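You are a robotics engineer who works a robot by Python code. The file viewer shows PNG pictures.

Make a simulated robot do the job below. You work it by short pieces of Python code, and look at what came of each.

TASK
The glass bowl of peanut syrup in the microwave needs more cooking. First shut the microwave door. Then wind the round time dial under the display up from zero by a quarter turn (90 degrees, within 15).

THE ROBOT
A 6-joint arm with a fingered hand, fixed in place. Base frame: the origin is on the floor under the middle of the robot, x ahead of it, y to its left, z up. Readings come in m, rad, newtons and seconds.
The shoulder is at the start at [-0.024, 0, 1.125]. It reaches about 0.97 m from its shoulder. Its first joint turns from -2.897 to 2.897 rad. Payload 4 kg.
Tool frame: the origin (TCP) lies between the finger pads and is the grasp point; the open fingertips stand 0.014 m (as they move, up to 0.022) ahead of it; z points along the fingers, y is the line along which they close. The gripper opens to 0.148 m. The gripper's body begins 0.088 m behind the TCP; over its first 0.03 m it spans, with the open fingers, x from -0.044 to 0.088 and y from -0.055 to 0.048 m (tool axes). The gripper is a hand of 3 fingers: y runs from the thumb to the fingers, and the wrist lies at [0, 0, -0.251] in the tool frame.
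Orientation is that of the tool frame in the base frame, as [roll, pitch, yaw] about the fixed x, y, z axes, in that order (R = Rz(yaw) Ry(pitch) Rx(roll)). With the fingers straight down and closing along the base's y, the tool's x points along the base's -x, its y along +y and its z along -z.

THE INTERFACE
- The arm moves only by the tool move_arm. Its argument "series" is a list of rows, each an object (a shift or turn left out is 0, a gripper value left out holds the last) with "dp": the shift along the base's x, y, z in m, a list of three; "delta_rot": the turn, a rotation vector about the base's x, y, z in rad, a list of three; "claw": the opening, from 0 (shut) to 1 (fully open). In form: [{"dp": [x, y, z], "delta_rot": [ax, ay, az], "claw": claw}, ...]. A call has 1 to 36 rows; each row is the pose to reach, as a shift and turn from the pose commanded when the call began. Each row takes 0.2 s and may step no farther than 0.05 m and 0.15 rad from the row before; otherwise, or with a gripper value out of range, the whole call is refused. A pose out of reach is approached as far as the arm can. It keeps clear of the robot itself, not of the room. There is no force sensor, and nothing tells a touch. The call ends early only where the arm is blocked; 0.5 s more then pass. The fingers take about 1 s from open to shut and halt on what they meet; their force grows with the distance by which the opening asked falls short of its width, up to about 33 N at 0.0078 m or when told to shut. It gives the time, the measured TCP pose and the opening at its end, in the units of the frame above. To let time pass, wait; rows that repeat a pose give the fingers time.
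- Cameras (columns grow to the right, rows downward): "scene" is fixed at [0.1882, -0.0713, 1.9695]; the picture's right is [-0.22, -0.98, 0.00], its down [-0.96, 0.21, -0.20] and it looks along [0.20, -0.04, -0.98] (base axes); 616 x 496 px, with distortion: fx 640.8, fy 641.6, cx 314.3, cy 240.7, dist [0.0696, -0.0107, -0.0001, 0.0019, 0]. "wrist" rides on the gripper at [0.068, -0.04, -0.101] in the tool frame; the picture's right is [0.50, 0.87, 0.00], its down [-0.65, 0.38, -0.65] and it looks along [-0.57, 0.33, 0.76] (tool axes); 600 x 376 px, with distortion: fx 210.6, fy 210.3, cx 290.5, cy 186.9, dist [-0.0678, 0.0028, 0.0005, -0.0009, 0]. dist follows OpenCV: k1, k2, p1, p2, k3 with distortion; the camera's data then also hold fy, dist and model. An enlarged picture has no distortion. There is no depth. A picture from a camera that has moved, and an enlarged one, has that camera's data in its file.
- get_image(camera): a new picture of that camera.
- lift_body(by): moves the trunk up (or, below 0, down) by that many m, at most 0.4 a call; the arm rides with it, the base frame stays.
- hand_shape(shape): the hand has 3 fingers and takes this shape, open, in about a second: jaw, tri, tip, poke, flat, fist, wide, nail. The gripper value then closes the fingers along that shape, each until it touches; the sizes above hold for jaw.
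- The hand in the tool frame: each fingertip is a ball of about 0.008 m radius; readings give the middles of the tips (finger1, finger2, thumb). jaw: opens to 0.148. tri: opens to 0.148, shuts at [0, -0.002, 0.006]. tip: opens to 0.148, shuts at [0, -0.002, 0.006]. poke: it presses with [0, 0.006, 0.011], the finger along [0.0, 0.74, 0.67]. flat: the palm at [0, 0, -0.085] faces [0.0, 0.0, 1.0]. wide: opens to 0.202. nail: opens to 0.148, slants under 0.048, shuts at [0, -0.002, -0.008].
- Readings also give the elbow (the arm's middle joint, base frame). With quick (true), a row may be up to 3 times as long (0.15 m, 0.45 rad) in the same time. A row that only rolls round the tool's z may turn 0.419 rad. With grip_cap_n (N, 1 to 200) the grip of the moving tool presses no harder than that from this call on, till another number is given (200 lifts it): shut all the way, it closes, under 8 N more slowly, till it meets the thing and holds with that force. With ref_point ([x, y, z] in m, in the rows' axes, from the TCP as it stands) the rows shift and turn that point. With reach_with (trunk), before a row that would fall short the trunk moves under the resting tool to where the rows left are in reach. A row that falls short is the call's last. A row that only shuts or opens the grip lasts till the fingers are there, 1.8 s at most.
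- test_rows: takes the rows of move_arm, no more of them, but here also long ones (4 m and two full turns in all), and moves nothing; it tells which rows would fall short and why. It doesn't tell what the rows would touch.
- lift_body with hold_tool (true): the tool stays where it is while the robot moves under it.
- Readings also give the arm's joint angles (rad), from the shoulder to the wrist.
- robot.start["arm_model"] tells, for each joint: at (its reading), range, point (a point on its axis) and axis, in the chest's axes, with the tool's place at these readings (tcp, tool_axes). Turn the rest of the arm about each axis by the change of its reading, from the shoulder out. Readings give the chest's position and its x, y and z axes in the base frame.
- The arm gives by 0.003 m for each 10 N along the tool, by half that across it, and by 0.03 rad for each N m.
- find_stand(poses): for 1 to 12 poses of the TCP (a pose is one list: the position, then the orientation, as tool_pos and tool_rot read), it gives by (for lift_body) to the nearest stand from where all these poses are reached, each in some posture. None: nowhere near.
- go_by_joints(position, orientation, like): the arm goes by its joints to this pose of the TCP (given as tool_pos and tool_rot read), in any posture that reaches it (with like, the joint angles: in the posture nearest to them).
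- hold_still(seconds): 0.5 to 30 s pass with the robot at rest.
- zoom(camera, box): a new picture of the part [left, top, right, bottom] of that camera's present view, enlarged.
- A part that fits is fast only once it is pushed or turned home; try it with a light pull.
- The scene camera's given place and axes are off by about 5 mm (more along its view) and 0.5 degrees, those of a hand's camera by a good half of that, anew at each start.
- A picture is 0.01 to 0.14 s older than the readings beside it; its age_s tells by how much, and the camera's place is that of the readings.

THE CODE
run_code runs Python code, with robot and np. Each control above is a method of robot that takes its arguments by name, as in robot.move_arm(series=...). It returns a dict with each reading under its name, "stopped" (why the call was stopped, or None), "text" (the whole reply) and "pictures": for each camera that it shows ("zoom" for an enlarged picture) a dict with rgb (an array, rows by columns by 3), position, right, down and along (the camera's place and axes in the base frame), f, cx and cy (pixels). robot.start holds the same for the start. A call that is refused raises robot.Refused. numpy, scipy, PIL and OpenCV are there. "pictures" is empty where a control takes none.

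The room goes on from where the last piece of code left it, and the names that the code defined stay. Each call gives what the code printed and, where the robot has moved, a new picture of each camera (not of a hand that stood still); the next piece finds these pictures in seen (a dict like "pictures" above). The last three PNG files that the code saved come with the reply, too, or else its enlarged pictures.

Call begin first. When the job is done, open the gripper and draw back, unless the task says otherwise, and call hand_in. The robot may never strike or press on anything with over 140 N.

Request:
begin()

```text
The code runs in /workdir/runs/start0.
time_s: 0.0
tool_pos: [0.2373, -0.405, 1.2263]
tool_rot: [3.141, 0.001, -3.142]
gripper_width: 0.1479
shape: jaw
fingertips: [[0.071, 0.0407, 0.0056], [-0.0713, 0.0413, 0.006], [0.0007, -0.0827, 0.0066]]
joint angles: [1.087, 0.197, 0.0, 1.414, 0.119, 1.468, -2.667]
elbow: [0.0742, -0.098, 1.4734]
trunk travel left (down, up): [-0.275, 0.042]
chest position: [-0.054, 0.0002, 1.1302]
chest axes: [[0.9912, 0.0004, -0.1322], [-0.0004, 1.0, 0.0], [0.1322, 0.0001, 0.9912]]
at 0 s; pictures: scene, wrist
```

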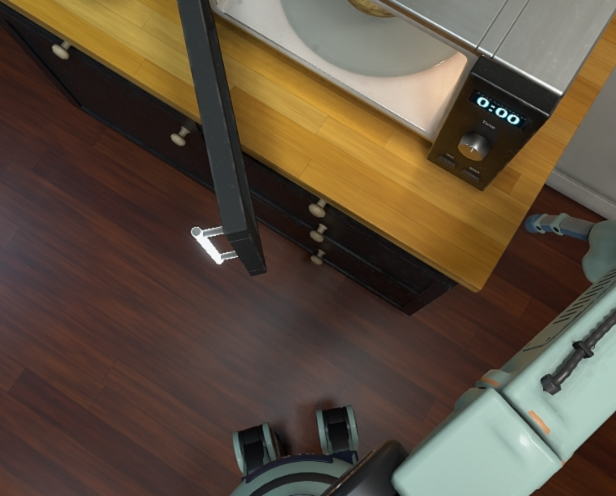

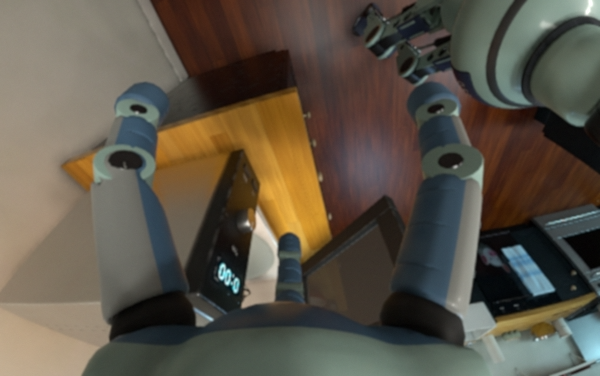

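```python
import json
s=robot.start
for k,v in s.items():
    if k!='pictures': print(k, v)
for c,p in s['pictures'].items():
    print(c,{k:v for k,v in p.items() if k!='rgb'})
from PIL import Image
Image.fromarray(s['pictures']['scene']['rgb']).resize((1232,992),Image.LANCZOS).save('a.png')
Image.fromarray(s['pictures']['wrist']['rgb']).resize((1200,752),Image.LANCZOS).save('b.png')
z=robot.zoom(camera='scene',box=[410,50,570,200])
Image.fromarray(z['pictures']['zoom']['rgb']).save('c.png')
print({k:v for k,v in z['pictures']['zoom'].items() if k!='rgb'})
```

```text
stopped None
text time_s: 0.0
tool_pos: [0.2373, -0.405, 1.2263]
tool_rot: [3.141, 0.001, -3.142]
gripper_width: 0.1479
shape: jaw
fingertips: [[0.071, 0.0407, 0.0056], [-0.0713, 0.0413, 0.006], [0.0007, -0.0827, 0.0066]]
joint angles: [1.087, 0.197, 0.0, 1.414, 0.119, 1.468, -2.667]
elbow: [0.0742, -0.098, 1.4734]
trunk travel left (down, up): [-0.275, 0.042]
chest position: [-0.054, 0.0002, 1.1302]
chest axes: [[0.9912, 0.0004, -0.1322], [-0.0004, 1.0, 0.0], [0.1322, 0.0001, 0.9912]]
time_s 0.0
tool_pos [0.2373, -0.405, 1.2263]
tool_rot [3.141, 0.001, -3.142]
gripper_width 0.1479
shape jaw
fingertips [[0.071, 0.0407, 0.0056], [-0.0713, 0.0413, 0.006], [0.0007, -0.0827, 0.0066]]
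joint angles [1.087, 0.197, 0.0, 1.414, 0.119, 1.468, -2.667]
elbow [0.0742, -0.098, 1.4734]
trunk travel left (down, up) [-0.275, 0.042]
chest position [-0.054, 0.0002, 1.1302]
chest axes [[0.9912, 0.0004, -0.1322], [-0.0004, 1.0, 0.0], [0.1322, 0.0001, 0.9912]]
arm_model {'at': [1.08769, 0.19775, 0.0, 1.41372, 0.11833, 1.46869, -2.66739], 'range': [[-2.86234, 2.86234], [-1.46608, 2.05949], [0.0, 0.0], [0.03491, 2.56563], [-2.86234, 2.86234], [-2.00713, 2.00713], [-3.00197, 3.00197]], 'point': [[0.03, 0.0, -0.1675], [0.03, 0.0, 0.0], [0.0403, -0.0195, 0.1101], [0.0815, -0.0981, 0.3596], [0.1335, -0.1974, 0.3931], [0.2426, -0.4053, 0.3836], [0.2519, -0.4053, 0.3142]], 'axis': [[0.0, 0.0, -1.0], [0.8855, 0.4646, 0.0], [0.0, 0.0, 0.0], [0.8855, 0.4646, 0.0], [0.4642, -0.8848, -0.0406], [0.8816, 0.4571, 0.118], [0.1327, -0.0001, -0.9912]], 'slides': [False, False, False, False, False, False, False], 'tcp': [0.2759, -0.4053, 0.1351], 'tool_axes': [[-0.9912, -0.0005, -0.1327], [-0.0004, 1.0, -0.0002], [0.1327, -0.0001, -0.9912]]}
scene {'position': array([ 0.1882, -0.0713,  1.9695]), 'right': array([-0.2155, -0.9765,  0.    ]), 'down': array([-0.9558,  0.2109, -0.2047]), 'along': array([ 0.1999, -0.0441, -0.9788]), 'f': 640.8, 'cx': 314.3, 'cy': 240.7, 'fy': 641.6, 'dist': array([ 0.0696, -0.0107, -0.0001,  0.0019,  0.    ]), 'model': 'radial', 'age_s': 0.044}
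wrist {'position': array([ 0.1693, -0.4449,  1.3271]), 'right': array([-5.019e-01,  8.649e-01,  2.000e-04]), 'down': array([0.6542, 0.3795, 0.6542]), 'along': array([ 0.5657,  0.3285, -0.7563]), 'f': 210.6, 'cx': 290.5, 'cy': 186.9, 'fy': 210.3, 'dist': array([-0.0678,  0.0028,  0.0005, -0.0009,  0.    ]), 'model': 'radial', 'age_s': 0.022}
{'position': array([ 0.1882, -0.0713,  1.9695]), 'right': array([-0.2155, -0.9765,  0.    ]), 'down': array([-0.9558,  0.2109, -0.2047]), 'along': array([ 0.1999, -0.0441, -0.9788]), 'f': 2155.3, 'cx': -275.9, 'cy': 635.5, 'age_s': 0.044}
at 0 s; pictures: a.png, b.png, c.png
```

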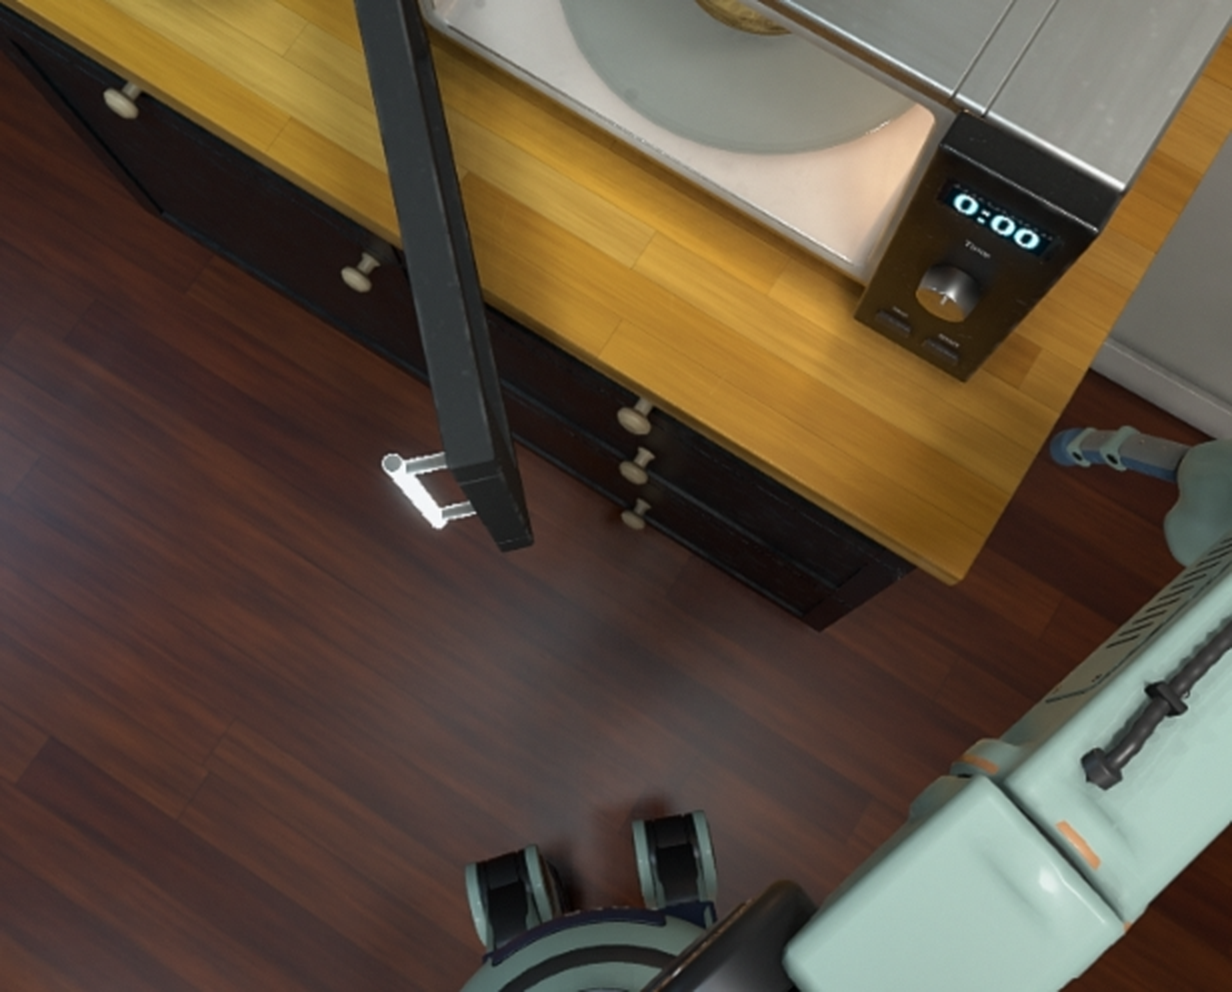

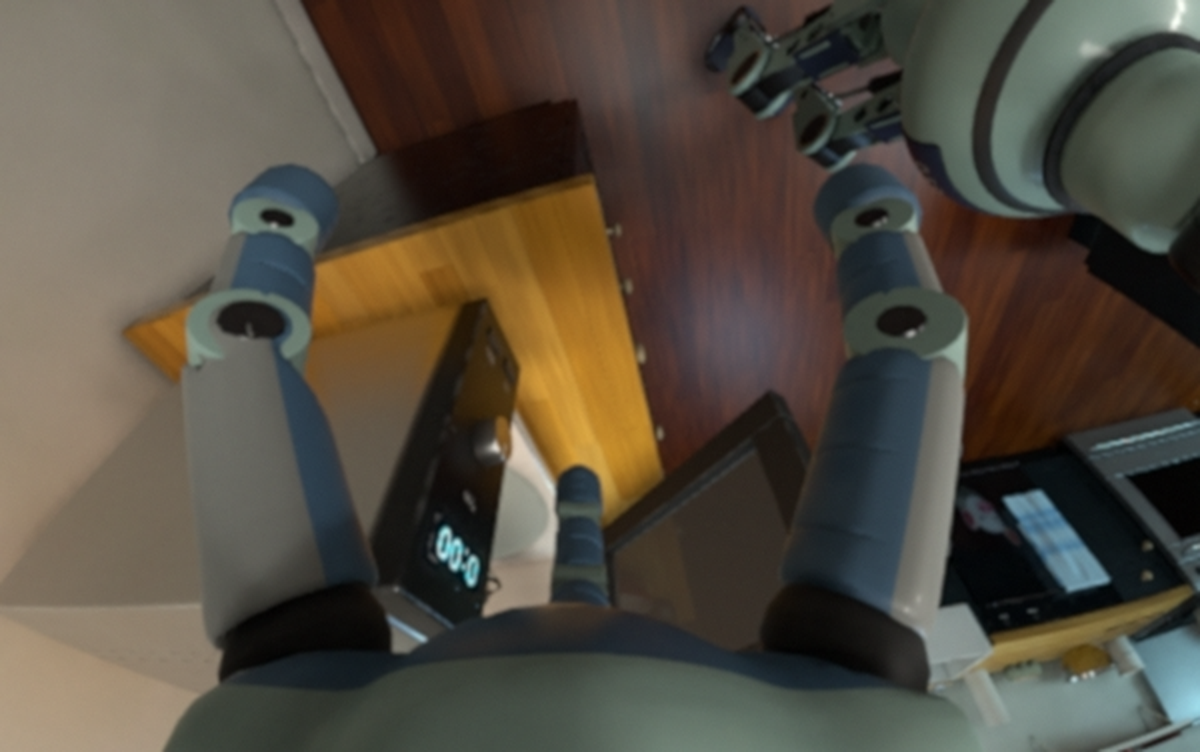

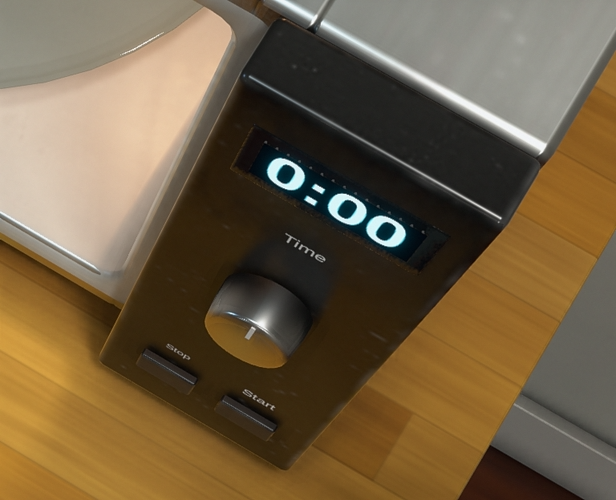

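```python
import cv2
from scipy.spatial.transform import Rotation as Rot
np.set_printoptions(precision=4,suppress=True)
def ray(p,u,v):
    K=np.array([[p['f'],0,p['cx']],[0,p.get('fy',p['f']),p['cy']],[0,0,1.]])
    d=np.array(p.get('dist',np.zeros(5)),float)
    x,y=cv2.undistortPointsIter(np.array([[[u,v]]],float),K,d,None,None,(3,100,1e-9))[0,0]
    r=np.array(p['right'])*x+np.array(p['down'])*y+np.array(p['along'])
    return np.array(p['position']),r/np.linalg.norm(r)
def proj(p,P):
    P=np.atleast_2d(P)-p['position']
    c=np.stack([P@p['right'],P@p['down'],P@p['along']],1)
    K=np.array([[p['f'],0,p['cx']],[0,p.get('fy',p['f']),p['cy']],[0,0,1.]])
    d=np.array(p.get('dist',np.zeros(5)),float)
    return cv2.projectPoints(c,np.zeros(3),np.zeros(3),K,d)[0][:,0]
def tri(*rays):
    A=np.zeros((3,3));b=np.zeros(3)
    for o,d in rays:
        M=np.eye(3)-np.outer(d,d);A+=M;b+=M@o
    P=np.linalg.solve(A,b)
    return P,[round(float(np.linalg.norm(np.cross(P-o,d))),4) for o,d in rays]
def atz(r,z):
    o,d=r;return o+d*(z-o[2])/d[2]
S0=s['pictures']['scene'];W0=s['pictures']['wrist']
h=lambda p,u,v:ray(p,(u-.5)/2,(v-.5)/2)
for n,a,b in [('counter corner',(957,583),(594,176)),('panel br',(965,380),(487,299)),('panel bl',(856,318),(520,368)),('door bottom',(533,545),(772,391)),('dial',(942,300),(503,438)),('display',(997,222),(456,556)),('panel tr',(1098,230),(385,583)),('knob1',(634,418),(620,231))]:
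    print(n,tri(h(S0,*a),h(W0,*b)))
for i,box in enumerate([[150,150,310,300],[150,0,310,130]]):
    z=robot.zoom(camera='scene',box=box)
    Image.fromarray(z['pictures']['zoom']['rgb']).save(f'z{i}.png')
z=robot.zoom(camera='wrist',box=[160,130,420,340])
Image.fromarray(z['pictures']['zoom']['rgb']).save(f'z2.png')
```

```text
counter corner (array([ 0.2662, -0.3728,  0.8838]), [0.0014, 0.0014])
panel br (array([ 0.427 , -0.4142,  0.9241]), [0.0011, 0.0011])
panel bl (array([ 0.5014, -0.3399,  0.921 ]), [0.0015, 0.0015])
door bottom (array([ 0.3697, -0.0299,  0.9187]), [0.0019, 0.0019])
dial (array([ 0.4518, -0.3613,  1.0825]), [0.0, 0.0])
display (array([ 0.4639, -0.3754,  1.189 ]), [0.0013, 0.0013])
panel tr (array([ 0.4314, -0.4185,  1.2291]), [0.0022, 0.0022])
knob1 (array([ 0.542 , -0.1616,  0.3137]), [0.0663, 0.0663])
at 0 s; pictures: z0.png, z1.png, z2.png
```

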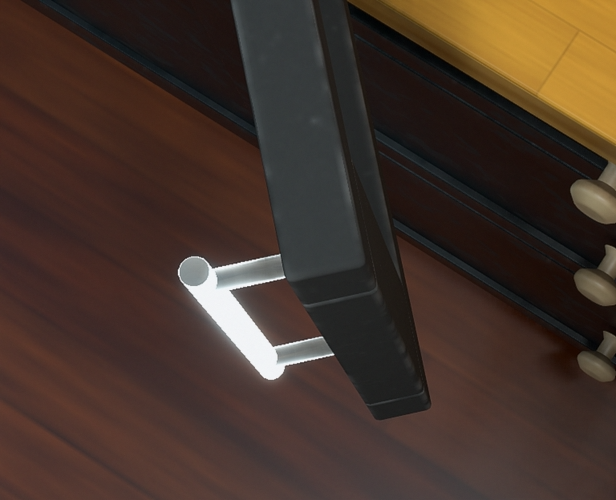

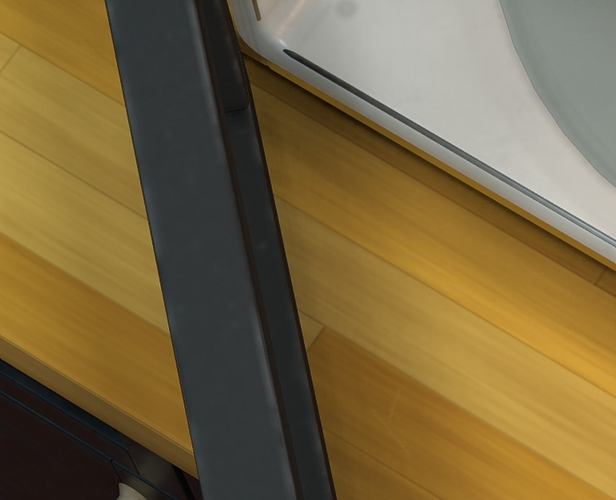

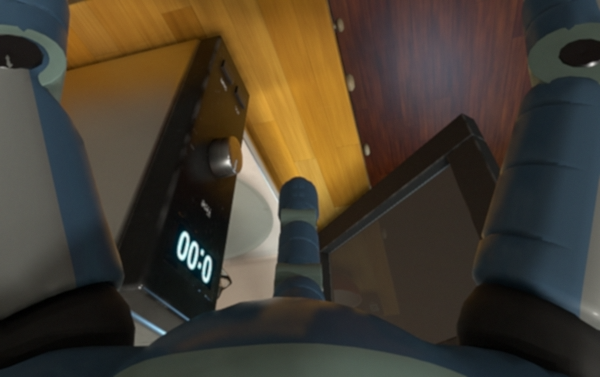

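```python
for n,a,z in [('door top outer free',(447,467),1.23),('door top inner free',(494,459),1.23),('door top outer far',(356,0),1.23),('door top inner far',(405,0),1.23),
 ('door bot inner free',(533,545),.92),('door bot outer free',(502,551),.92),('door bot inner far',(432,57),.92),('door bot inner mid',(484,300),.92),
 ('panel tl front',(943,143),1.23),('panel tl back',(962,110),1.23),('panel tr front',(1098,230),1.23),('panel tr back',(1121,192),1.23),('body top edge left',(765,0),1.23),
 ('body top right side',(1232,22),1.23),
 ('panel bl',(856,318),.92),('panel br',(965,380),.92),('body bottom left',(430,29),.92),('body bottom right',(862,285),.92),
 ('handle top',(393,463),1.19),('handle bot',(438,521),.96),
 ('counter corner',(957,583),.90),('counter edge',(0,11),.90),('counter edge2',(500,310),.90),('counter side',(1232,110),.9)]:
    print(n,atz(h(S0,*a),z))
print(robot.test_rows(series=[{'dp':[0,0,0.1]}])['text'])
```

```text
door top outer free [ 0.3712 -0.0015  1.23  ]
door top inner free [ 0.3699 -0.0295  1.23  ]
door top outer far [ 0.6798 -0.0028  1.23  ]
door top inner far [ 0.6734 -0.033   1.23  ]
door bot inner free [ 0.3676 -0.0294  0.92  ]
door bot outer free [ 0.3683 -0.0034  0.92  ]
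door bot inner far [ 0.8176 -0.0301  0.92  ]
door bot inner mid [ 0.5854 -0.031   0.92  ]
panel tl front [ 0.506  -0.3398  1.23  ]
panel tl back [ 0.5246 -0.3567  1.23  ]
panel tr front [ 0.4302 -0.4157  1.23  ]
panel tr back [ 0.4507 -0.4359  1.23  ]
body top edge left [ 0.6244 -0.2553  1.23  ]
body top right side [ 0.5433 -0.5327  1.23  ]
panel bl [ 0.5005 -0.339   0.92  ]
panel br [ 0.4272 -0.4147  0.92  ]
body bottom left [ 0.8445 -0.0335  0.92  ]
body bottom right [ 0.5282 -0.3514  0.92  ]
handle top [0.3908 0.0345 1.19  ]
handle bot [0.3962 0.0392 0.96  ]
counter corner [ 0.2637 -0.3678  0.9   ]
counter edge [0.9523 0.342  0.9   ]
counter edge2 [ 0.581  -0.0421  0.9   ]
counter side [ 0.6203 -0.7139  0.9   ]
every row is in reach
fingertips at the last pose, as now bent (base frame): [[0.166, -0.364, 1.321], [0.308, -0.364, 1.321], [0.237, -0.487, 1.321]]
at 0 s; pictures: scene, wrist
```

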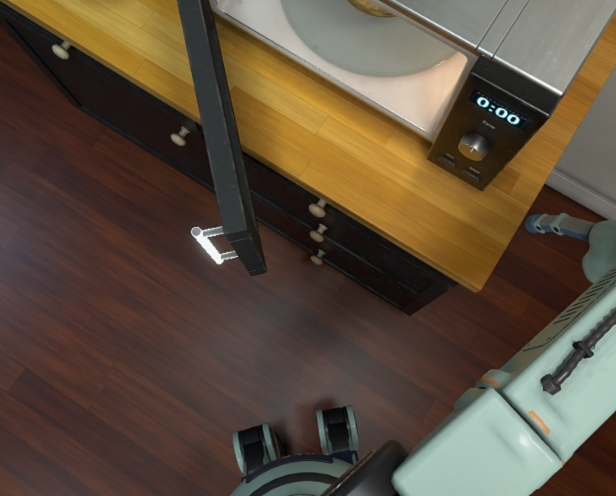

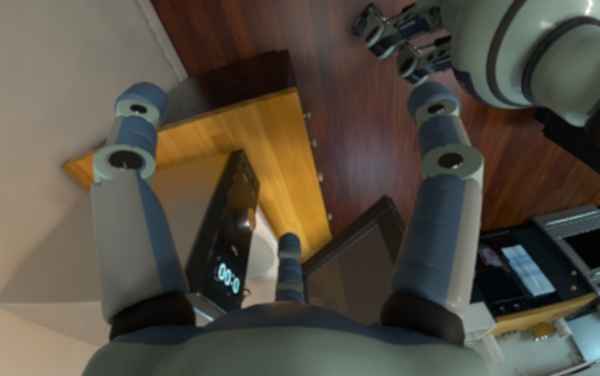

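```python
from scipy.optimize import least_squares
AM=s['arm_model']
last=s
def fk(q,st=None):
    st=st or last
    C=np.array(st['chest position']);A=np.array(st['chest axes']).T
    R=np.eye(3);t=np.zeros(3);pts=[]
    for i in range(7):
        p=np.array(AM['point'][i]);a=np.array(AM['axis'][i])
        pts.append(C+A@(R@p+t))
        if np.linalg.norm(a)<.5: continue
        Ri=Rot.from_rotvec(a/np.linalg.norm(a)*(q[i]-AM['at'][i])).as_matrix()
        t=t+R@(p-Ri@p);R=R@Ri
    return C+A@(R@np.array(AM['tcp'])+t),A@R@np.array(AM['tool_axes']).T,np.array(pts)
P,R,pts=fk(s['joint angles']);print(P,R,pts)
idx=[0,1,3,4,5,6]
def ik(P,R,q0):
    q=np.array(q0,float)
    def f(x):
        q[idx]=x;p,r,_=fk(q)
        return np.r_[p-P,0.3*Rot.from_matrix(r@R.T).as_rotvec()]
    o=least_squares(f,q[idx].copy());q[idx]=o.x
    return q.copy(),np.linalg.norm(o.fun)
def frame(z,y):
    z=np.array(z,float);z/=np.linalg.norm(z);y=np.array(y,float);y=y-z*(y@z);y/=np.linalg.norm(y)
    return np.stack([np.cross(y,z),y,z],1)
def path_ik(poses,q0,n=10):
    q=np.array(q0,float);P0,R0,_=fk(q)
    for P,R in poses:
        rv=Rot.from_matrix(R@R0.T).as_rotvec()
        for k in range(1,n+1):
            q,e=ik(P0+(P-P0)*k/n,Rot.from_rotvec(rv*k/n).as_matrix()@R0,q)
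        _,_,pts=fk(q)
        print(np.round(P,3),q.round(2),round(e,4),'elbow',pts[3].round(2),'wrist',pts[5].round(2))
        P0,R0=P,R
    return q
a=np.radians(45.6);U=np.array([np.cos(a),np.sin(a),0]);N=np.array([-U[1],U[0],0]);Z=np.array([0,0,1.])
Rd=frame([0,0,-1],[0,1,0])
R1=frame([.35,-.75,-.55],[1,0.47,0])
R2=frame(-N*.85-Z*.5,U)
R3=frame(-N,U)
D=np.array([0.4518,-0.3613,1.0825])
q=path_ik([(np.array([.24,-.4,1.33]),Rd),(np.array([.4,-.1,1.35]),Rd),(np.array([.5,.12,1.33]),R1),(np.array([.5,.02,1.16]),R1),(np.array([.6,-.25,1.16]),R2),(D+N*.1,R3),(D,R3),(D,R3@Rot.from_rotvec([0,0,1.57]).as_matrix())],s['joint angles'])
```

```text
[ 0.238  -0.4047  1.2279] [[-1.     -0.0011  0.0016]
 [-0.0012  1.     -0.0008]
 [-0.0016 -0.0008 -1.    ]] [[-0.0464  0.0002  0.9602]
 [-0.0243  0.0002  1.1262]
 [ 0.0005 -0.0192  1.234 ]
 [ 0.0743 -0.0976  1.476 ]
 [ 0.1304 -0.1968  1.5023]
 [ 0.2375 -0.4046  1.4786]
 [ 0.2376 -0.4046  1.4086]]
[ 0.24 -0.4   1.33] [ 1.1   0.24  0.    1.05  0.12  1.79 -2.65] 0.0 elbow [ 0.08 -0.11  1.47] wrist [ 0.24 -0.4   1.58]
[ 0.4  -0.1   1.35] [ 0.27  0.06  0.    1.16  0.04  1.8  -1.83] 0.0 elbow [ 0.08 -0.02  1.49] wrist [ 0.4 -0.1  1.6]
[0.5  0.12 1.33] [-0.67  0.31  0.    1.22 -1.04  1.73  0.18] 0.0 elbow [0.14 0.09 1.45] wrist [0.41 0.31 1.47]
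[0.5  0.02 1.16] [-0.47  0.26  0.    1.78 -1.11  1.31  0.54] 0.0 elbow [0.14 0.06 1.46] wrist [0.41 0.21 1.3 ]
[ 0.6  -0.25  1.16] [ 0.22  0.26  0.    1.8  -1.58  0.46  0.34] 0.0 elbow [ 0.15 -0.03  1.46] wrist [ 0.45 -0.1   1.29]
[ 0.38  -0.291  1.082] [ 0.47  0.42  0.    2.63 -2.83  1.57  1.63] 0.0 elbow [ 0.18 -0.08  1.43] wrist [ 0.2  -0.12  1.08]
[ 0.452 -0.361  1.082] [ 0.56  0.49  0.    2.34 -2.91  1.36  1.59] 0.0 elbow [ 0.19 -0.11  1.41] wrist [ 0.27 -0.19  1.08]
[ 0.452 -0.361  1.082] [ 0.56  0.49  0.    2.34 -2.91  1.36  3.16] 0.0 elbow [ 0.19 -0.11  1.41] wrist [ 0.27 -0.19  1.08]
at 0 s; pictures: none, as the robot has not moved
```

```python
def pose(r): return np.array(r['tool_pos']),Rot.from_euler('xyz',r['tool_rot']).as_matrix()
cmdP,cmdR=pose(s)
def rows_for(poses,step=.035,rstep=.11,claw=None):
    rows=[];P0,R0=cmdP,cmdR
    for P,R in poses:
        rv=Rot.from_matrix(R@R0.T).as_rotvec()
        n=max(1,int(np.ceil(np.linalg.norm(P-P0)/step)),int(np.ceil(np.linalg.norm(rv)/rstep)))
        for k in range(1,n+1):
            Pk=P0+(P-P0)*k/n;Rk=Rot.from_rotvec(rv*k/n).as_matrix()@R0
            row={'dp':(Pk-cmdP).tolist(),'delta_rot':Rot.from_matrix(Rk@cmdR.T).as_rotvec().tolist()}
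            if claw is not None: row['claw']=claw
            rows.append(row)
        P0,R0=P,R
    return rows
def report(r):
    P,R=pose(r)
    print('t',r['time_s'],'stopped',r['stopped'],'pos',P,'err',(P-cmdP).round(4),'roterr',Rot.from_matrix(R@cmdR.T).as_rotvec().round(3),'w',r['gripper_width'],'q',r['joint angles'],'elbow',r['elbow'])
def go(poses,step=.035,rstep=.11,claw=None,**kw):
    global cmdP,cmdR,last
    rows=rows_for(poses,step,rstep,claw)
    assert len(rows)<=36,len(rows)
    r=robot.move_arm(series=rows,**kw);last=r
    cmdP,cmdR=np.array(poses[-1][0],float),poses[-1][1]
    report(r)
    if r['stopped']: print(r['text'])
    return r
ps=[(np.array([.24,-.4,1.34]),Rd),(np.array([.36,-.17,1.36]),Rd)]
print(robot.test_rows(series=rows_for(ps))['text'])
r=go(ps)
W1=r['pictures']['wrist'];S1=r['pictures']['scene']
Image.fromarray(W1['rgb']).resize((1200,752),Image.LANCZOS).save('b.png')
```

```text
every row is in reach
fingertips at the last pose, as now bent (base frame): [[0.289, -0.129, 1.355], [0.431, -0.129, 1.354], [0.36, -0.252, 1.355]]
t 2.9 stopped None pos [ 0.3596 -0.1702  1.3587] err [-0.0004 -0.0002 -0.0013] roterr [-0.006  0.001 -0.001] w 0.1479 q [0.489, 0.033, 0.0, 1.173, 0.061, 1.817, -2.042] elbow [0.0685, -0.0225, 1.4907]
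Traceback (most recent call last):
  File "code5", line 30, in <module>
    W1=r['pictures']['wrist'];S1=r['pictures']['scene']
       ~~~~~~~~~~~~~^^^^^^^^^
KeyError: 'wrist'
at 3 s; pictures: scene, wrist
```

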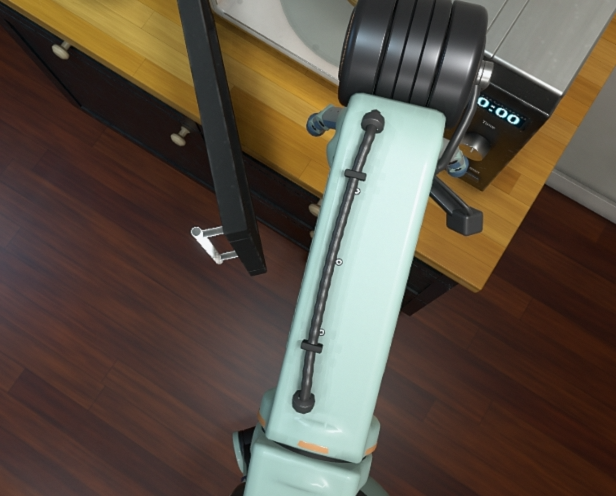

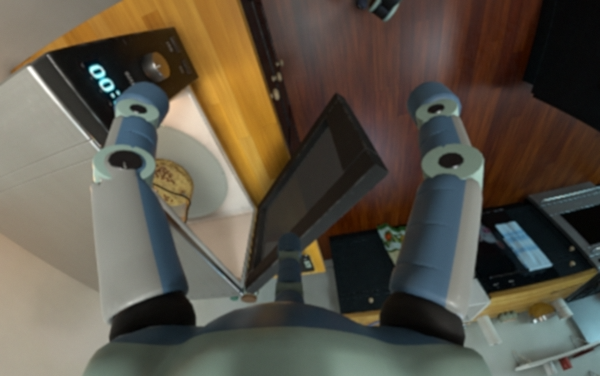

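```python
W1=seen['wrist'];S1=seen['scene']
z=robot.zoom(camera='wrist',box=[130,70,410,320]);Zw=z['pictures']['zoom']
Image.fromarray(Zw['rgb']).save('z0.png')
z=robot.zoom(camera='wrist',box=[20,0,220,130]);Zw2=z['pictures']['zoom']
Image.fromarray(Zw2['rgb']).save('z1.png')
print('door bot inner',tri(h(S0,533,545),ray(W1,336,94),h(W0,772,391)))
print('door top outer',tri(h(S0,447,467),ray(W1,388,172)))
print('dial',tri(h(S0,942,300),h(W0,503,438),ray(W1,157,66)))
print('hinge top',atz(ray(W1,249,292),1.23))
```

```text
door bot inner (array([ 0.3714, -0.03  ,  0.9179]), [0.0034, 0.0031, 0.0006])
door top outer (array([ 0.374 , -0.0009,  1.2223]), [0.0009, 0.0009])
dial (array([ 0.4517, -0.3627,  1.085 ]), [0.0021, 0.002, 0.0039])
hinge top [ 0.8325 -0.0227  1.23  ]
at 3 s; pictures: z0.png, z1.png
```

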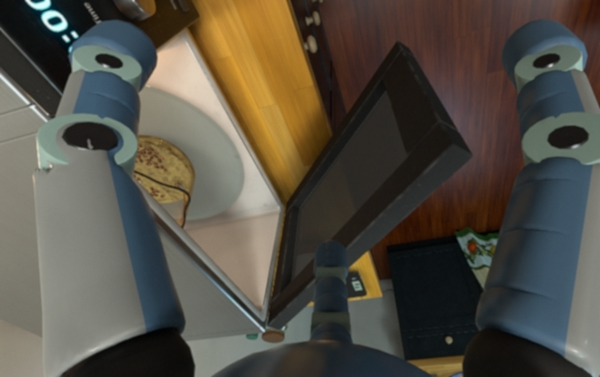

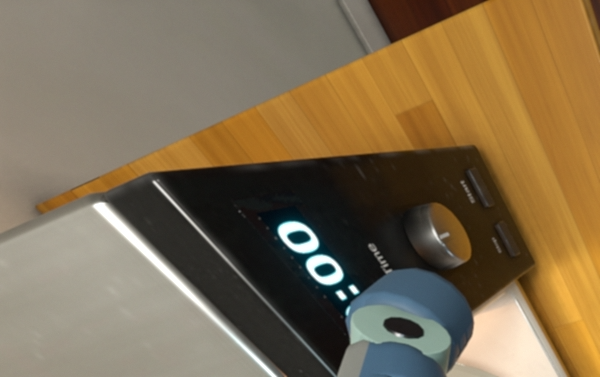

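```python
z=robot.zoom(camera='wrist',box=[140,140,230,240])
Image.fromarray(z['pictures']['zoom']['rgb']).save('z0.png')
```

```text
at 3 s; pictures: z0.png
```

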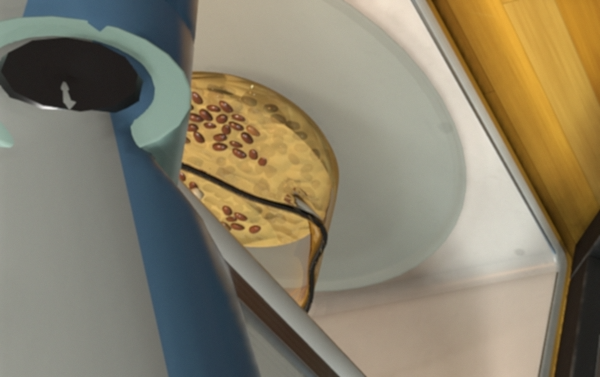

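```python
H=np.array([0.835,-0.015,0])
def door_axes(th):
    # th: direction angle from free end to hinge (0 = as open now, 45.6 deg = shut)
    t=np.radians(th);u=np.array([np.cos(t),np.sin(t),0]);n=np.array([-u[1],u[0],0]);return u,n
def push_pose(th,off,rad=.345,z=1.15):
    u,n=door_axes(th)
    return H-u*rad+n*off+Z*z, frame(-n*.82-Z*.57,u)
P1,R1=push_pose(0,.11,z=1.35)
path_ik([(P1,R1),push_pose(0,.08)]+[push_pose(t,.025) for t in (0,15,30,45.6)],last['joint angles'])
r=robot.move_arm(series=[{'claw':0.0}],grip_cap_n=15);print(r['fingertips'])
ps=[(P1,R1)]
print(robot.test_rows(series=rows_for(ps))['text'])
r=go(ps)
```

```text
[0.49  0.095 1.35 ] [-0.58  0.56  0.    0.73 -1.03  2.13  0.19] 0.0 elbow [0.21 0.13 1.4 ] wrist [0.49 0.3  1.49]
[0.49  0.065 1.15 ] [-0.51  0.52  0.    1.38 -0.87  1.71  0.66] 0.0 elbow [0.21 0.11 1.41] wrist [0.49 0.27 1.29]
[0.49 0.01 1.15] [-0.42  0.45  0.    1.49 -0.9   1.62  0.64] 0.0 elbow [0.2  0.08 1.42] wrist [0.49 0.22 1.29]
[ 0.495 -0.08   1.15 ] [-0.26  0.26  0.    1.79 -1.08  1.26  0.53] 0.0 elbow [0.15 0.03 1.46] wrist [0.44 0.12 1.29]
[ 0.524 -0.166  1.15 ] [-0.03  0.17  0.    1.92 -1.28  0.86  0.38] 0.0 elbow [0.12 0.   1.47] wrist [0.42 0.01 1.29]
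[ 0.576 -0.244  1.15 ] [ 0.23  0.21  0.    1.86 -1.43  0.43  0.2 ] 0.0 elbow [ 0.14 -0.03  1.47] wrist [ 0.43 -0.1   1.29]
[[0.007, 0.0038, 0.0065], [-0.0069, 0.0041, 0.0061], [-0.0001, -0.0721, 0.0064]]
would fall short: row 16, 17 (row 16: joint 5 at its end (1 is at the shoulder); short by 0.006 m and 0.035 rad; no clear posture reaches the last pose from here; it does with the tool turned by [0.192, -0.105, 0.157] rad about the base axes; with reach_with the robot looks for a place from which the rows are in reach)
fingertips at the last pose, as now bent (base frame): [[0.493, 0.094, 1.341], [0.493, 0.086, 1.353], [0.423, 0.09, 1.347]]
t 12.4 stopped None pos [0.4813 0.0767 1.3513] err [-0.0087 -0.0183  0.0013] roterr [0.058 0.052 0.108] w 0.0003 q [-0.559, 0.415, 0.0, 0.927, -0.953, 2.011, 0.15] elbow [0.1733, 0.0984, 1.431]
at 12 s; pictures: scene, wrist
```

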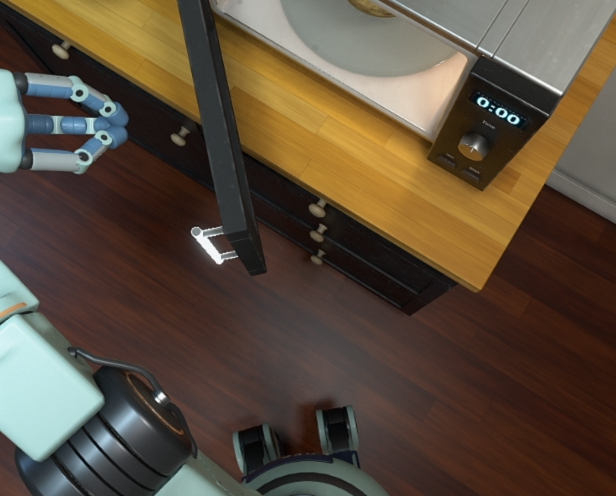

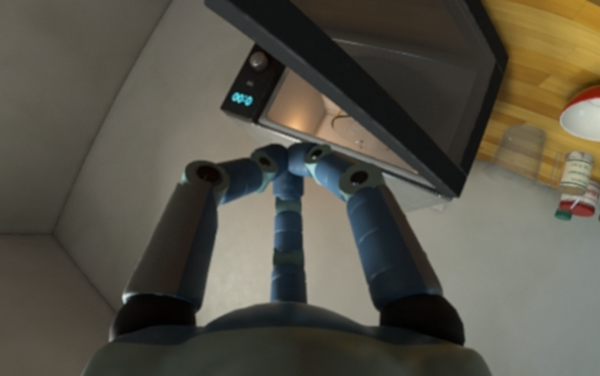

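```python
print(r['text'])
cmdP,cmdR=pose(r)
print(robot.test_rows(series=[{'dp':[0,0,0]}])['text'])
print((cmdR@np.array(r['fingertips']).T).T+cmdP)
ps=[(cmdP+[0,0,-.06],cmdR),push_pose(0,.08)]
t=robot.test_rows(series=rows_for(ps))['text'];print(t)
if t.startswith('every'): r=go(ps)
```

```text
time_s: 12.4
tool_pos: [0.4813, 0.0767, 1.3513]
tool_rot: [-3.063, 0.901, 1.742]
gripper_width: 0.0003
shape: jaw
fingertips: [[0.0049, 0.0033, 0.0066], [-0.0049, 0.0014, 0.0074], [-0.0001, -0.0067, 0.0059]]
joint angles: [-0.559, 0.415, 0.0, 0.927, -0.953, 2.011, 0.15]
elbow: [0.1733, 0.0984, 1.431]
out of reach, approached as far as the arm can: row 16 (row 16: joint 5 at its end (1 is at the shoulder); short by 0.006 m and 0.035 rad)
joints allow a turn about the tool's z of: [2.793, -3.142]
trunk travel left (down, up): [-0.275, 0.042]
chest position: [-0.0541, 0.0, 1.1302]
chest axes: [[0.9912, 0.0, -0.1321], [0.0, 1.0, 0.0002], [0.1321, -0.0002, 0.9912]]
every row is in reach
fingertips at the last pose, as now bent (base frame): [[0.482, 0.072, 1.342], [0.483, 0.066, 1.35], [0.474, 0.069, 1.347]]
[[0.4844 0.0749 1.3432]
 [0.4836 0.0681 1.3505]
 [0.475  0.0713 1.3481]]
every row is in reach
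fingertips at the last pose, as now bent (base frame): [[0.491, 0.059, 1.141], [0.491, 0.054, 1.149], [0.482, 0.057, 1.145]]
t 14.3 stopped None pos [0.4885 0.0639 1.15  ] err [-0.0015 -0.0011  0.    ] roterr [-0.003  0.004 -0.   ] w 0.0003 q [-0.506, 0.515, 0.0, 1.381, -0.866, 1.709, 0.661] elbow [0.2044, 0.1034, 1.4038]
at 14 s; pictures: scene, wrist
```

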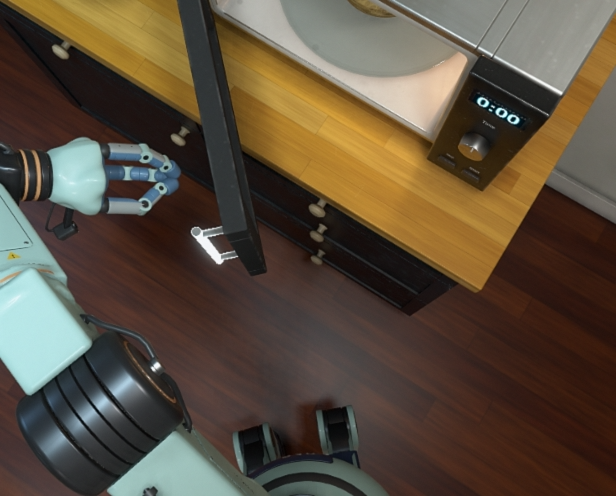

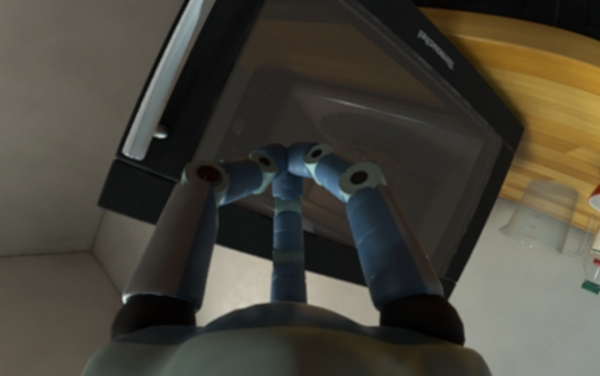

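```python
ps=[push_pose(0,.04)]+[push_pose(t,.027) for t in np.arange(0,31,2.)]
t=robot.test_rows(series=rows_for(ps,step=.014))['text'];print(t)
if t.startswith('every'): r=go(ps,step=.014)
```

```text
every row is in reach
fingertips at the last pose, as now bent (base frame): [[0.525, -0.168, 1.141], [0.528, -0.173, 1.149], [0.518, -0.175, 1.145]]
t 18.6 stopped None pos [ 0.5208 -0.1672  1.1482] err [-0.0019 -0.0031 -0.0018] roterr [-0.004 -0.001  0.002] w 0.0003 q [-0.028, 0.164, 0.0, 1.934, -1.293, 0.853, 0.394] elbow [0.1215, 0.0038, 1.4724]
at 19 s; pictures: scene, wrist
```

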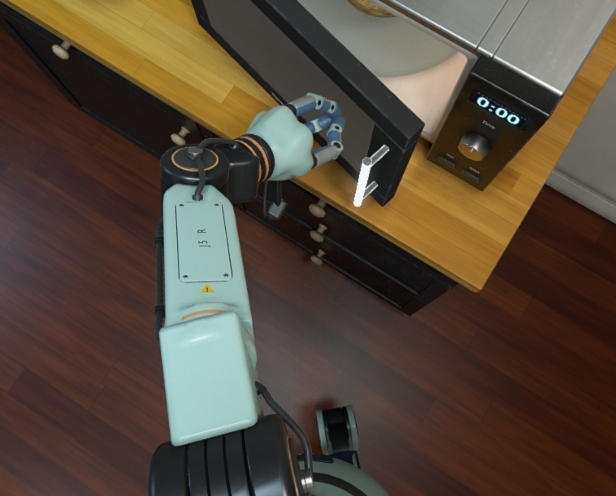

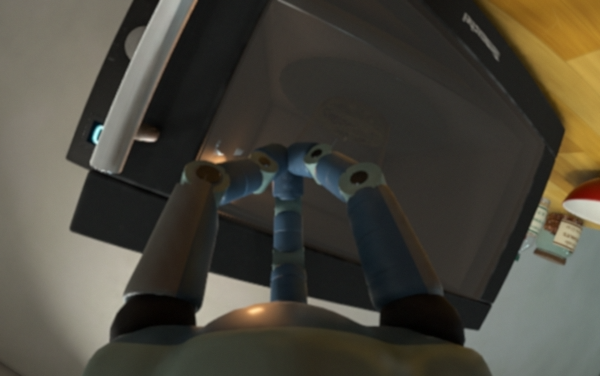

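```python
ps=[push_pose(t,.027) for t in np.arange(31,41.1,1.)]
r=go(ps,step=.014)
print(r['fingertips'])
z=robot.zoom(camera='scene',box=[380,10,560,160]);Zs=z['pictures']['zoom']
Image.fromarray(Zs['rgb']).save('z0.png')
```

```text
t 21.3 stopped None pos [ 0.5556 -0.2249  1.1494] err [-0.0013 -0.0039 -0.0006] roterr [-0.003 -0.001  0.002] w 0.0003 q [0.161, 0.182, 0.0, 1.906, -1.414, 0.548, 0.276] elbow [0.1262, -0.0164, 1.4703]
[[0.0049, 0.0033, 0.0066], [-0.0049, 0.0014, 0.0074], [-0.0001, -0.0067, 0.0059]]
at 21 s; pictures: scene, wrist, z0.png
```

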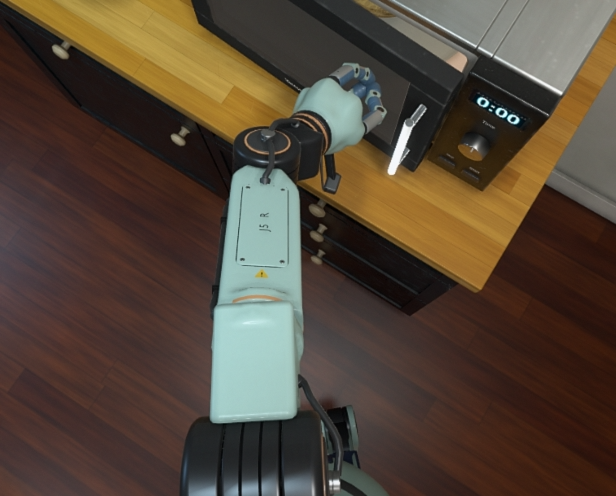

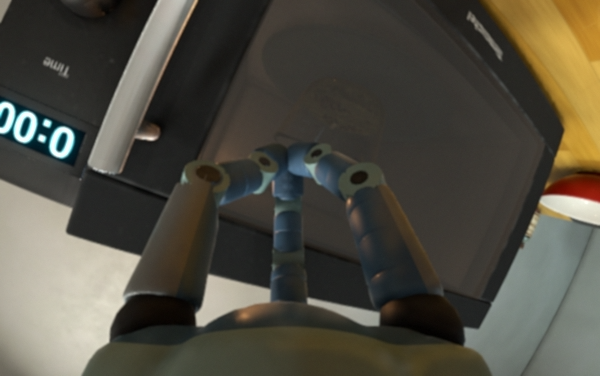

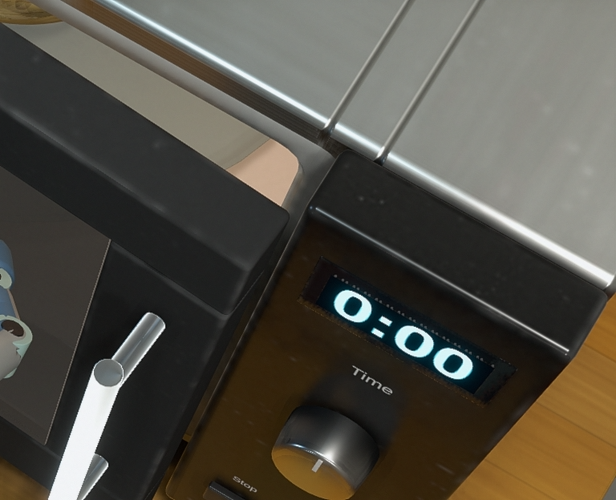

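```python
print(atz(ray(Zs,242,280),1.225),atz(ray(Zs,311,208),1.225))
r=go([push_pose(t,.027) for t in np.arange(41.5,44.6,.5)],step=.014)
print(r['fingertips'])
z=robot.zoom(camera='scene',box=[380,10,560,160]);Image.fromarray(z['pictures']['zoom']['rgb']).save('z0.png')
r=go([push_pose(t,.027) for t in (44.8,45.1,45.4)],step=.014)
print(r['fingertips'])
z=robot.zoom(camera='scene',box=[380,10,560,160]);Image.fromarray(z['pictures']['zoom']['rgb']).save('z1.png')
```

```text
[ 0.4845 -0.3078  1.225 ] [ 0.5068 -0.3403  1.225 ]
t 22.9 stopped None pos [ 0.5687 -0.2396  1.1493] err [-0.0013 -0.002  -0.0007] roterr [-0.001  0.002  0.001] w 0.0003 q [0.216, 0.202, 0.0, 1.874, -1.431, 0.452, 0.225] elbow [0.1306, -0.0238, 1.4684]
[[0.0049, 0.0033, 0.0066], [-0.0049, 0.0014, 0.0074], [-0.0001, -0.0067, 0.0059]]
t 23.8 stopped None pos [ 0.5716 -0.2442  1.1481] err [-0.0019 -0.0025 -0.0019] roterr [-0.002  0.001  0.005] w 0.0003 q [0.232, 0.208, 0.0, 1.868, -1.436, 0.424, 0.209] elbow [0.1331, -0.0264, 1.4686]
[[0.0049, 0.0033, 0.0066], [-0.0049, 0.0014, 0.0074], [-0.0001, -0.0067, 0.0059]]
at 24 s; pictures: scene, wrist, z0.png, z1.png
```

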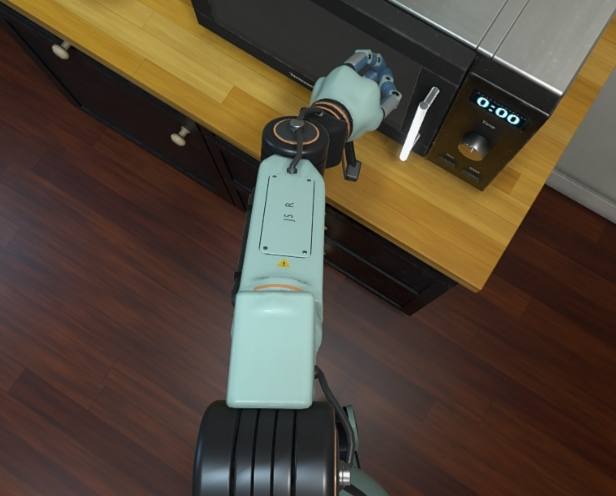

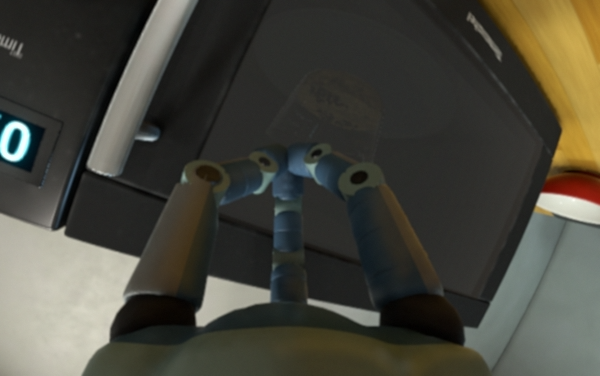

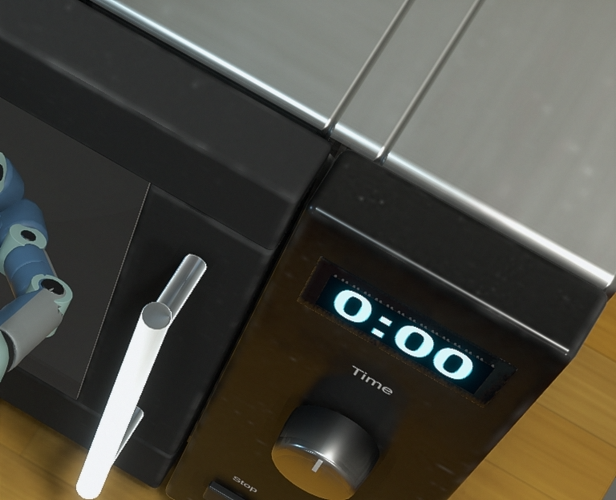

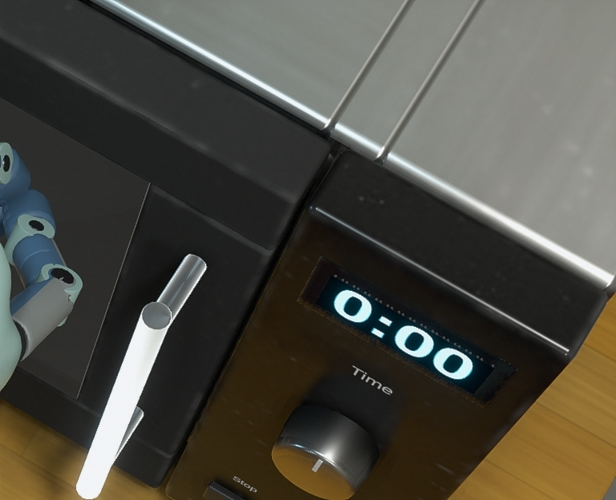

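```python
r=go([push_pose(t,.027) for t in (45.6,45.9)],step=.014)
print(r['fingertips'])
z=robot.zoom(camera='scene',box=[380,10,560,160]);Image.fromarray(z['pictures']['zoom']['rgb']).save('z0.png')
r=go([push_pose(45.6,.05),push_pose(45.6,.12)],step=.02)
z=robot.zoom(camera='scene',box=[380,10,560,160]);Image.fromarray(z['pictures']['zoom']['rgb']).save('z1.png')
```

```text
t 24.5 stopped None pos [ 0.5727 -0.2444  1.1492] err [-0.0028 -0.0004 -0.0008] roterr [0.    0.    0.004] w 0.0003 q [0.237, 0.209, 0.0, 1.864, -1.435, 0.412, 0.201] elbow [0.133, -0.0239, 1.4662]
[[0.006, 0.0022, 0.0073], [-0.0042, 0.0021, 0.0067], [-0.0001, -0.0067, 0.0059]]
t 26.1 stopped None pos [ 0.5065 -0.1801  1.1499] err [-0.0014 -0.0026 -0.0001] roterr [-0.002 -0.     0.002] w 0.0003 q [0.099, 0.035, 0.0, 2.114, -1.534, 0.532, 0.396] elbow [0.0738, -0.0042, 1.4884]
at 26 s; pictures: scene, wrist, z0.png, z1.png
```

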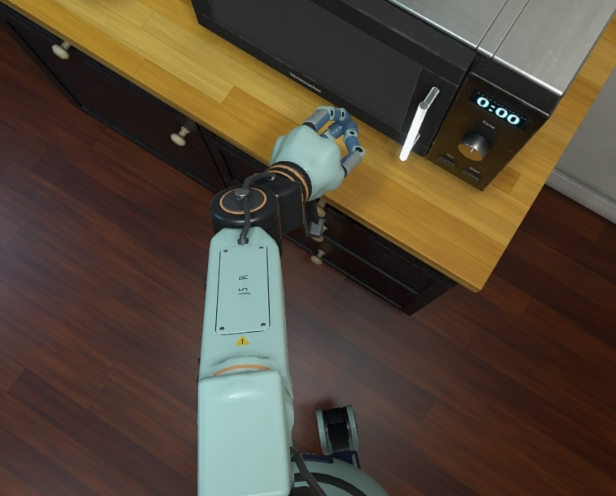

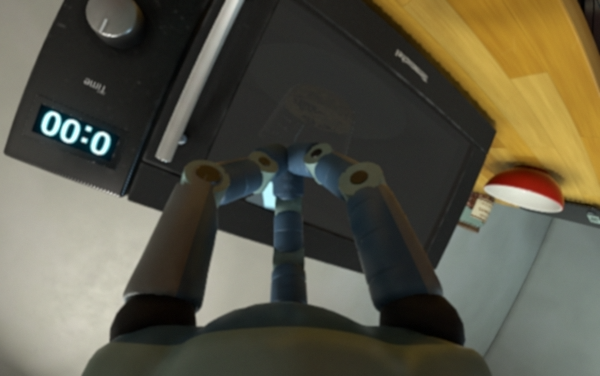

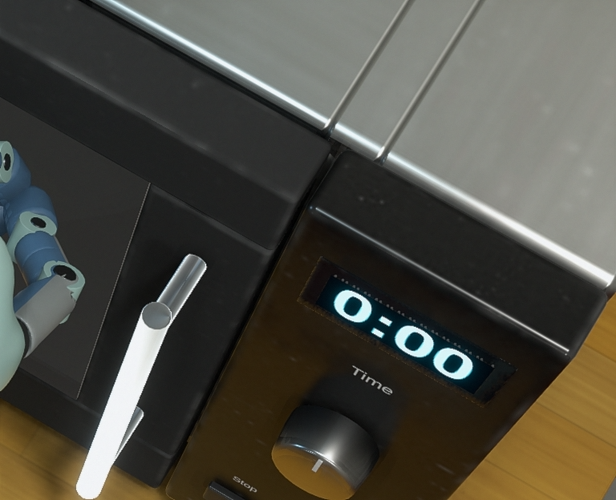

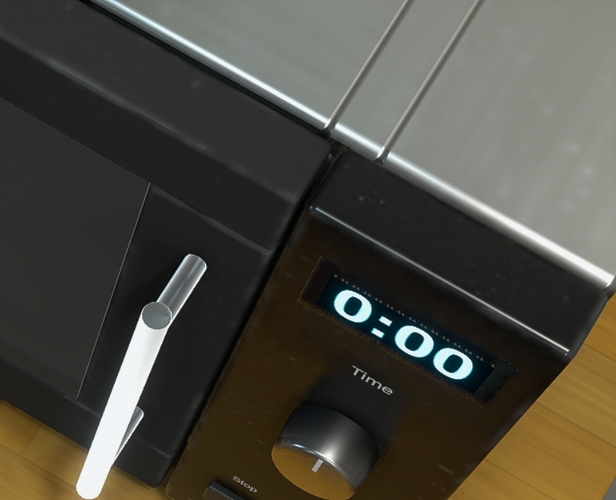

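```python
W2=seen['wrist']
print('dial',tri(h(S0,942,300),h(W0,503,438),ray(W1,157,66),ray(W2,108,21)))
F=np.array([0.427,-0.4142,0])
def mw(P): P=np.atleast_2d(P)-F;return np.stack([P@U,P@N,P[:,2]],1)
print('dial',mw(D))
Zs=z['pictures']['zoom']
print('handle top',tri(ray(Zs,156,316),ray(W2,163,160)), mw(tri(ray(Zs,156,316),ray(W2,163,160))[0]))
qA=np.array(last['joint angles'])
for off in (0.0,.05,.07,.08,.09):
    print(off,ik(D+N*off,R3,[.5,.45,0,2.4,.25,-1.4,-1.5]))
qC,_=ik(D+N*.075,R3,[.5,.45,0,2.4,.25,-1.4,-1.5])
def show(qa,qb,n=8):
    for k in range(n+1):
        q=qa+(qb-qa)*k/n;P,R,pts=fk(q)
        print(q.round(2),'tcp',mw(P)[0].round(3),'cam',mw(P+R@[.068,-.04,-.101])[0].round(3),'wrist',pts[5].round(2),'z',R[:,2].round(2))
show(qA,qC)
```

```text
dial (array([ 0.4505, -0.3621,  1.089 ]), [0.0028, 0.004, 0.0028, 0.003])
dial [[0.0551 0.0193 1.0825]]
handle top (array([ 0.4971, -0.2857,  1.1769]), [0.001, 0.001]) [[0.1409 0.0398 1.1769]]
0.0 (array([ 0.5562,  0.4888,  0.    ,  2.3359,  0.2274, -1.3565, -1.5483]), np.float64(3.672251576537724e-11))
0.05 (array([ 0.5201,  0.4453,  0.    ,  2.4862,  0.2596, -1.4624, -1.5315]), np.float64(3.875403533856897e-11))
0.07 (array([ 0.5022,  0.4316,  0.    ,  2.5443,  0.2765, -1.5062, -1.5229]), np.float64(4.888298847136232e-10))
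0.08 (array([ 0.4923,  0.4257,  0.    ,  2.573 ,  0.286 , -1.5285, -1.5181]), np.float64(1.7092295666009284e-09))
0.09 (array([ 0.4817,  0.4205,  0.    ,  2.6014,  0.2963, -1.5511, -1.5127]), np.float64(5.703050649376273e-09))
[ 0.1   0.04  0.    2.11 -1.53  0.53  0.4 ] tcp [0.225 0.106 1.15 ] cam [0.184 0.228 1.151] wrist [ 0.36 -0.04  1.29] z [ 0.59 -0.57 -0.57]
[ 0.15  0.08  0.    2.17 -1.31  0.28  0.16] tcp [0.24  0.14  1.072] cam [0.183 0.252 1.099] wrist [ 0.35 -0.05  1.26] z [ 0.56 -0.36 -0.74]
[ 0.2   0.13  0.    2.23 -1.08  0.02 -0.08] tcp [0.262 0.169 1.026] cam [0.188 0.269 1.06 ] wrist [ 0.34 -0.07  1.23] z [ 0.58 -0.15 -0.8 ]
[ 0.25  0.18  0.    2.28 -0.85 -0.24 -0.32] tcp [0.28  0.18  1.007] cam [0.195 0.273 1.031] wrist [ 0.33 -0.09  1.2 ] z [ 0.66 -0.01 -0.75]
[ 0.3   0.23  0.    2.34 -0.63 -0.49 -0.56] tcp [0.284 0.17  1.008] cam [0.196 0.263 1.012] wrist [ 0.31 -0.1   1.17] z [ 0.77  0.03 -0.64]
[ 0.35  0.28  0.    2.39 -0.4  -0.75 -0.8 ] tcp [0.264 0.143 1.02 ] cam [0.183 0.241 1.   ] wrist [ 0.29 -0.11  1.14] z [ 0.87 -0.05 -0.49]
[ 0.4   0.33  0.    2.45 -0.17 -1.   -1.04] tcp [0.215 0.112 1.037] cam [0.149 0.213 0.996] wrist [ 0.27 -0.12  1.12] z [ 0.91 -0.24 -0.33]
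[ 0.45  0.38  0.    2.5   0.05 -1.26 -1.28] tcp [0.142 0.092 1.058] cam [0.09  0.194 1.   ] wrist [ 0.24 -0.13  1.1 ] z [ 0.86 -0.48 -0.17]
[ 0.5   0.43  0.    2.56  0.28 -1.52 -1.52] tcp [0.055 0.094 1.083] cam [0.015 0.195 1.014] wrist [ 0.22 -0.13  1.08] z [ 0.71 -0.7  -0.  ]
at 26 s; pictures: none, as the robot has not moved
```

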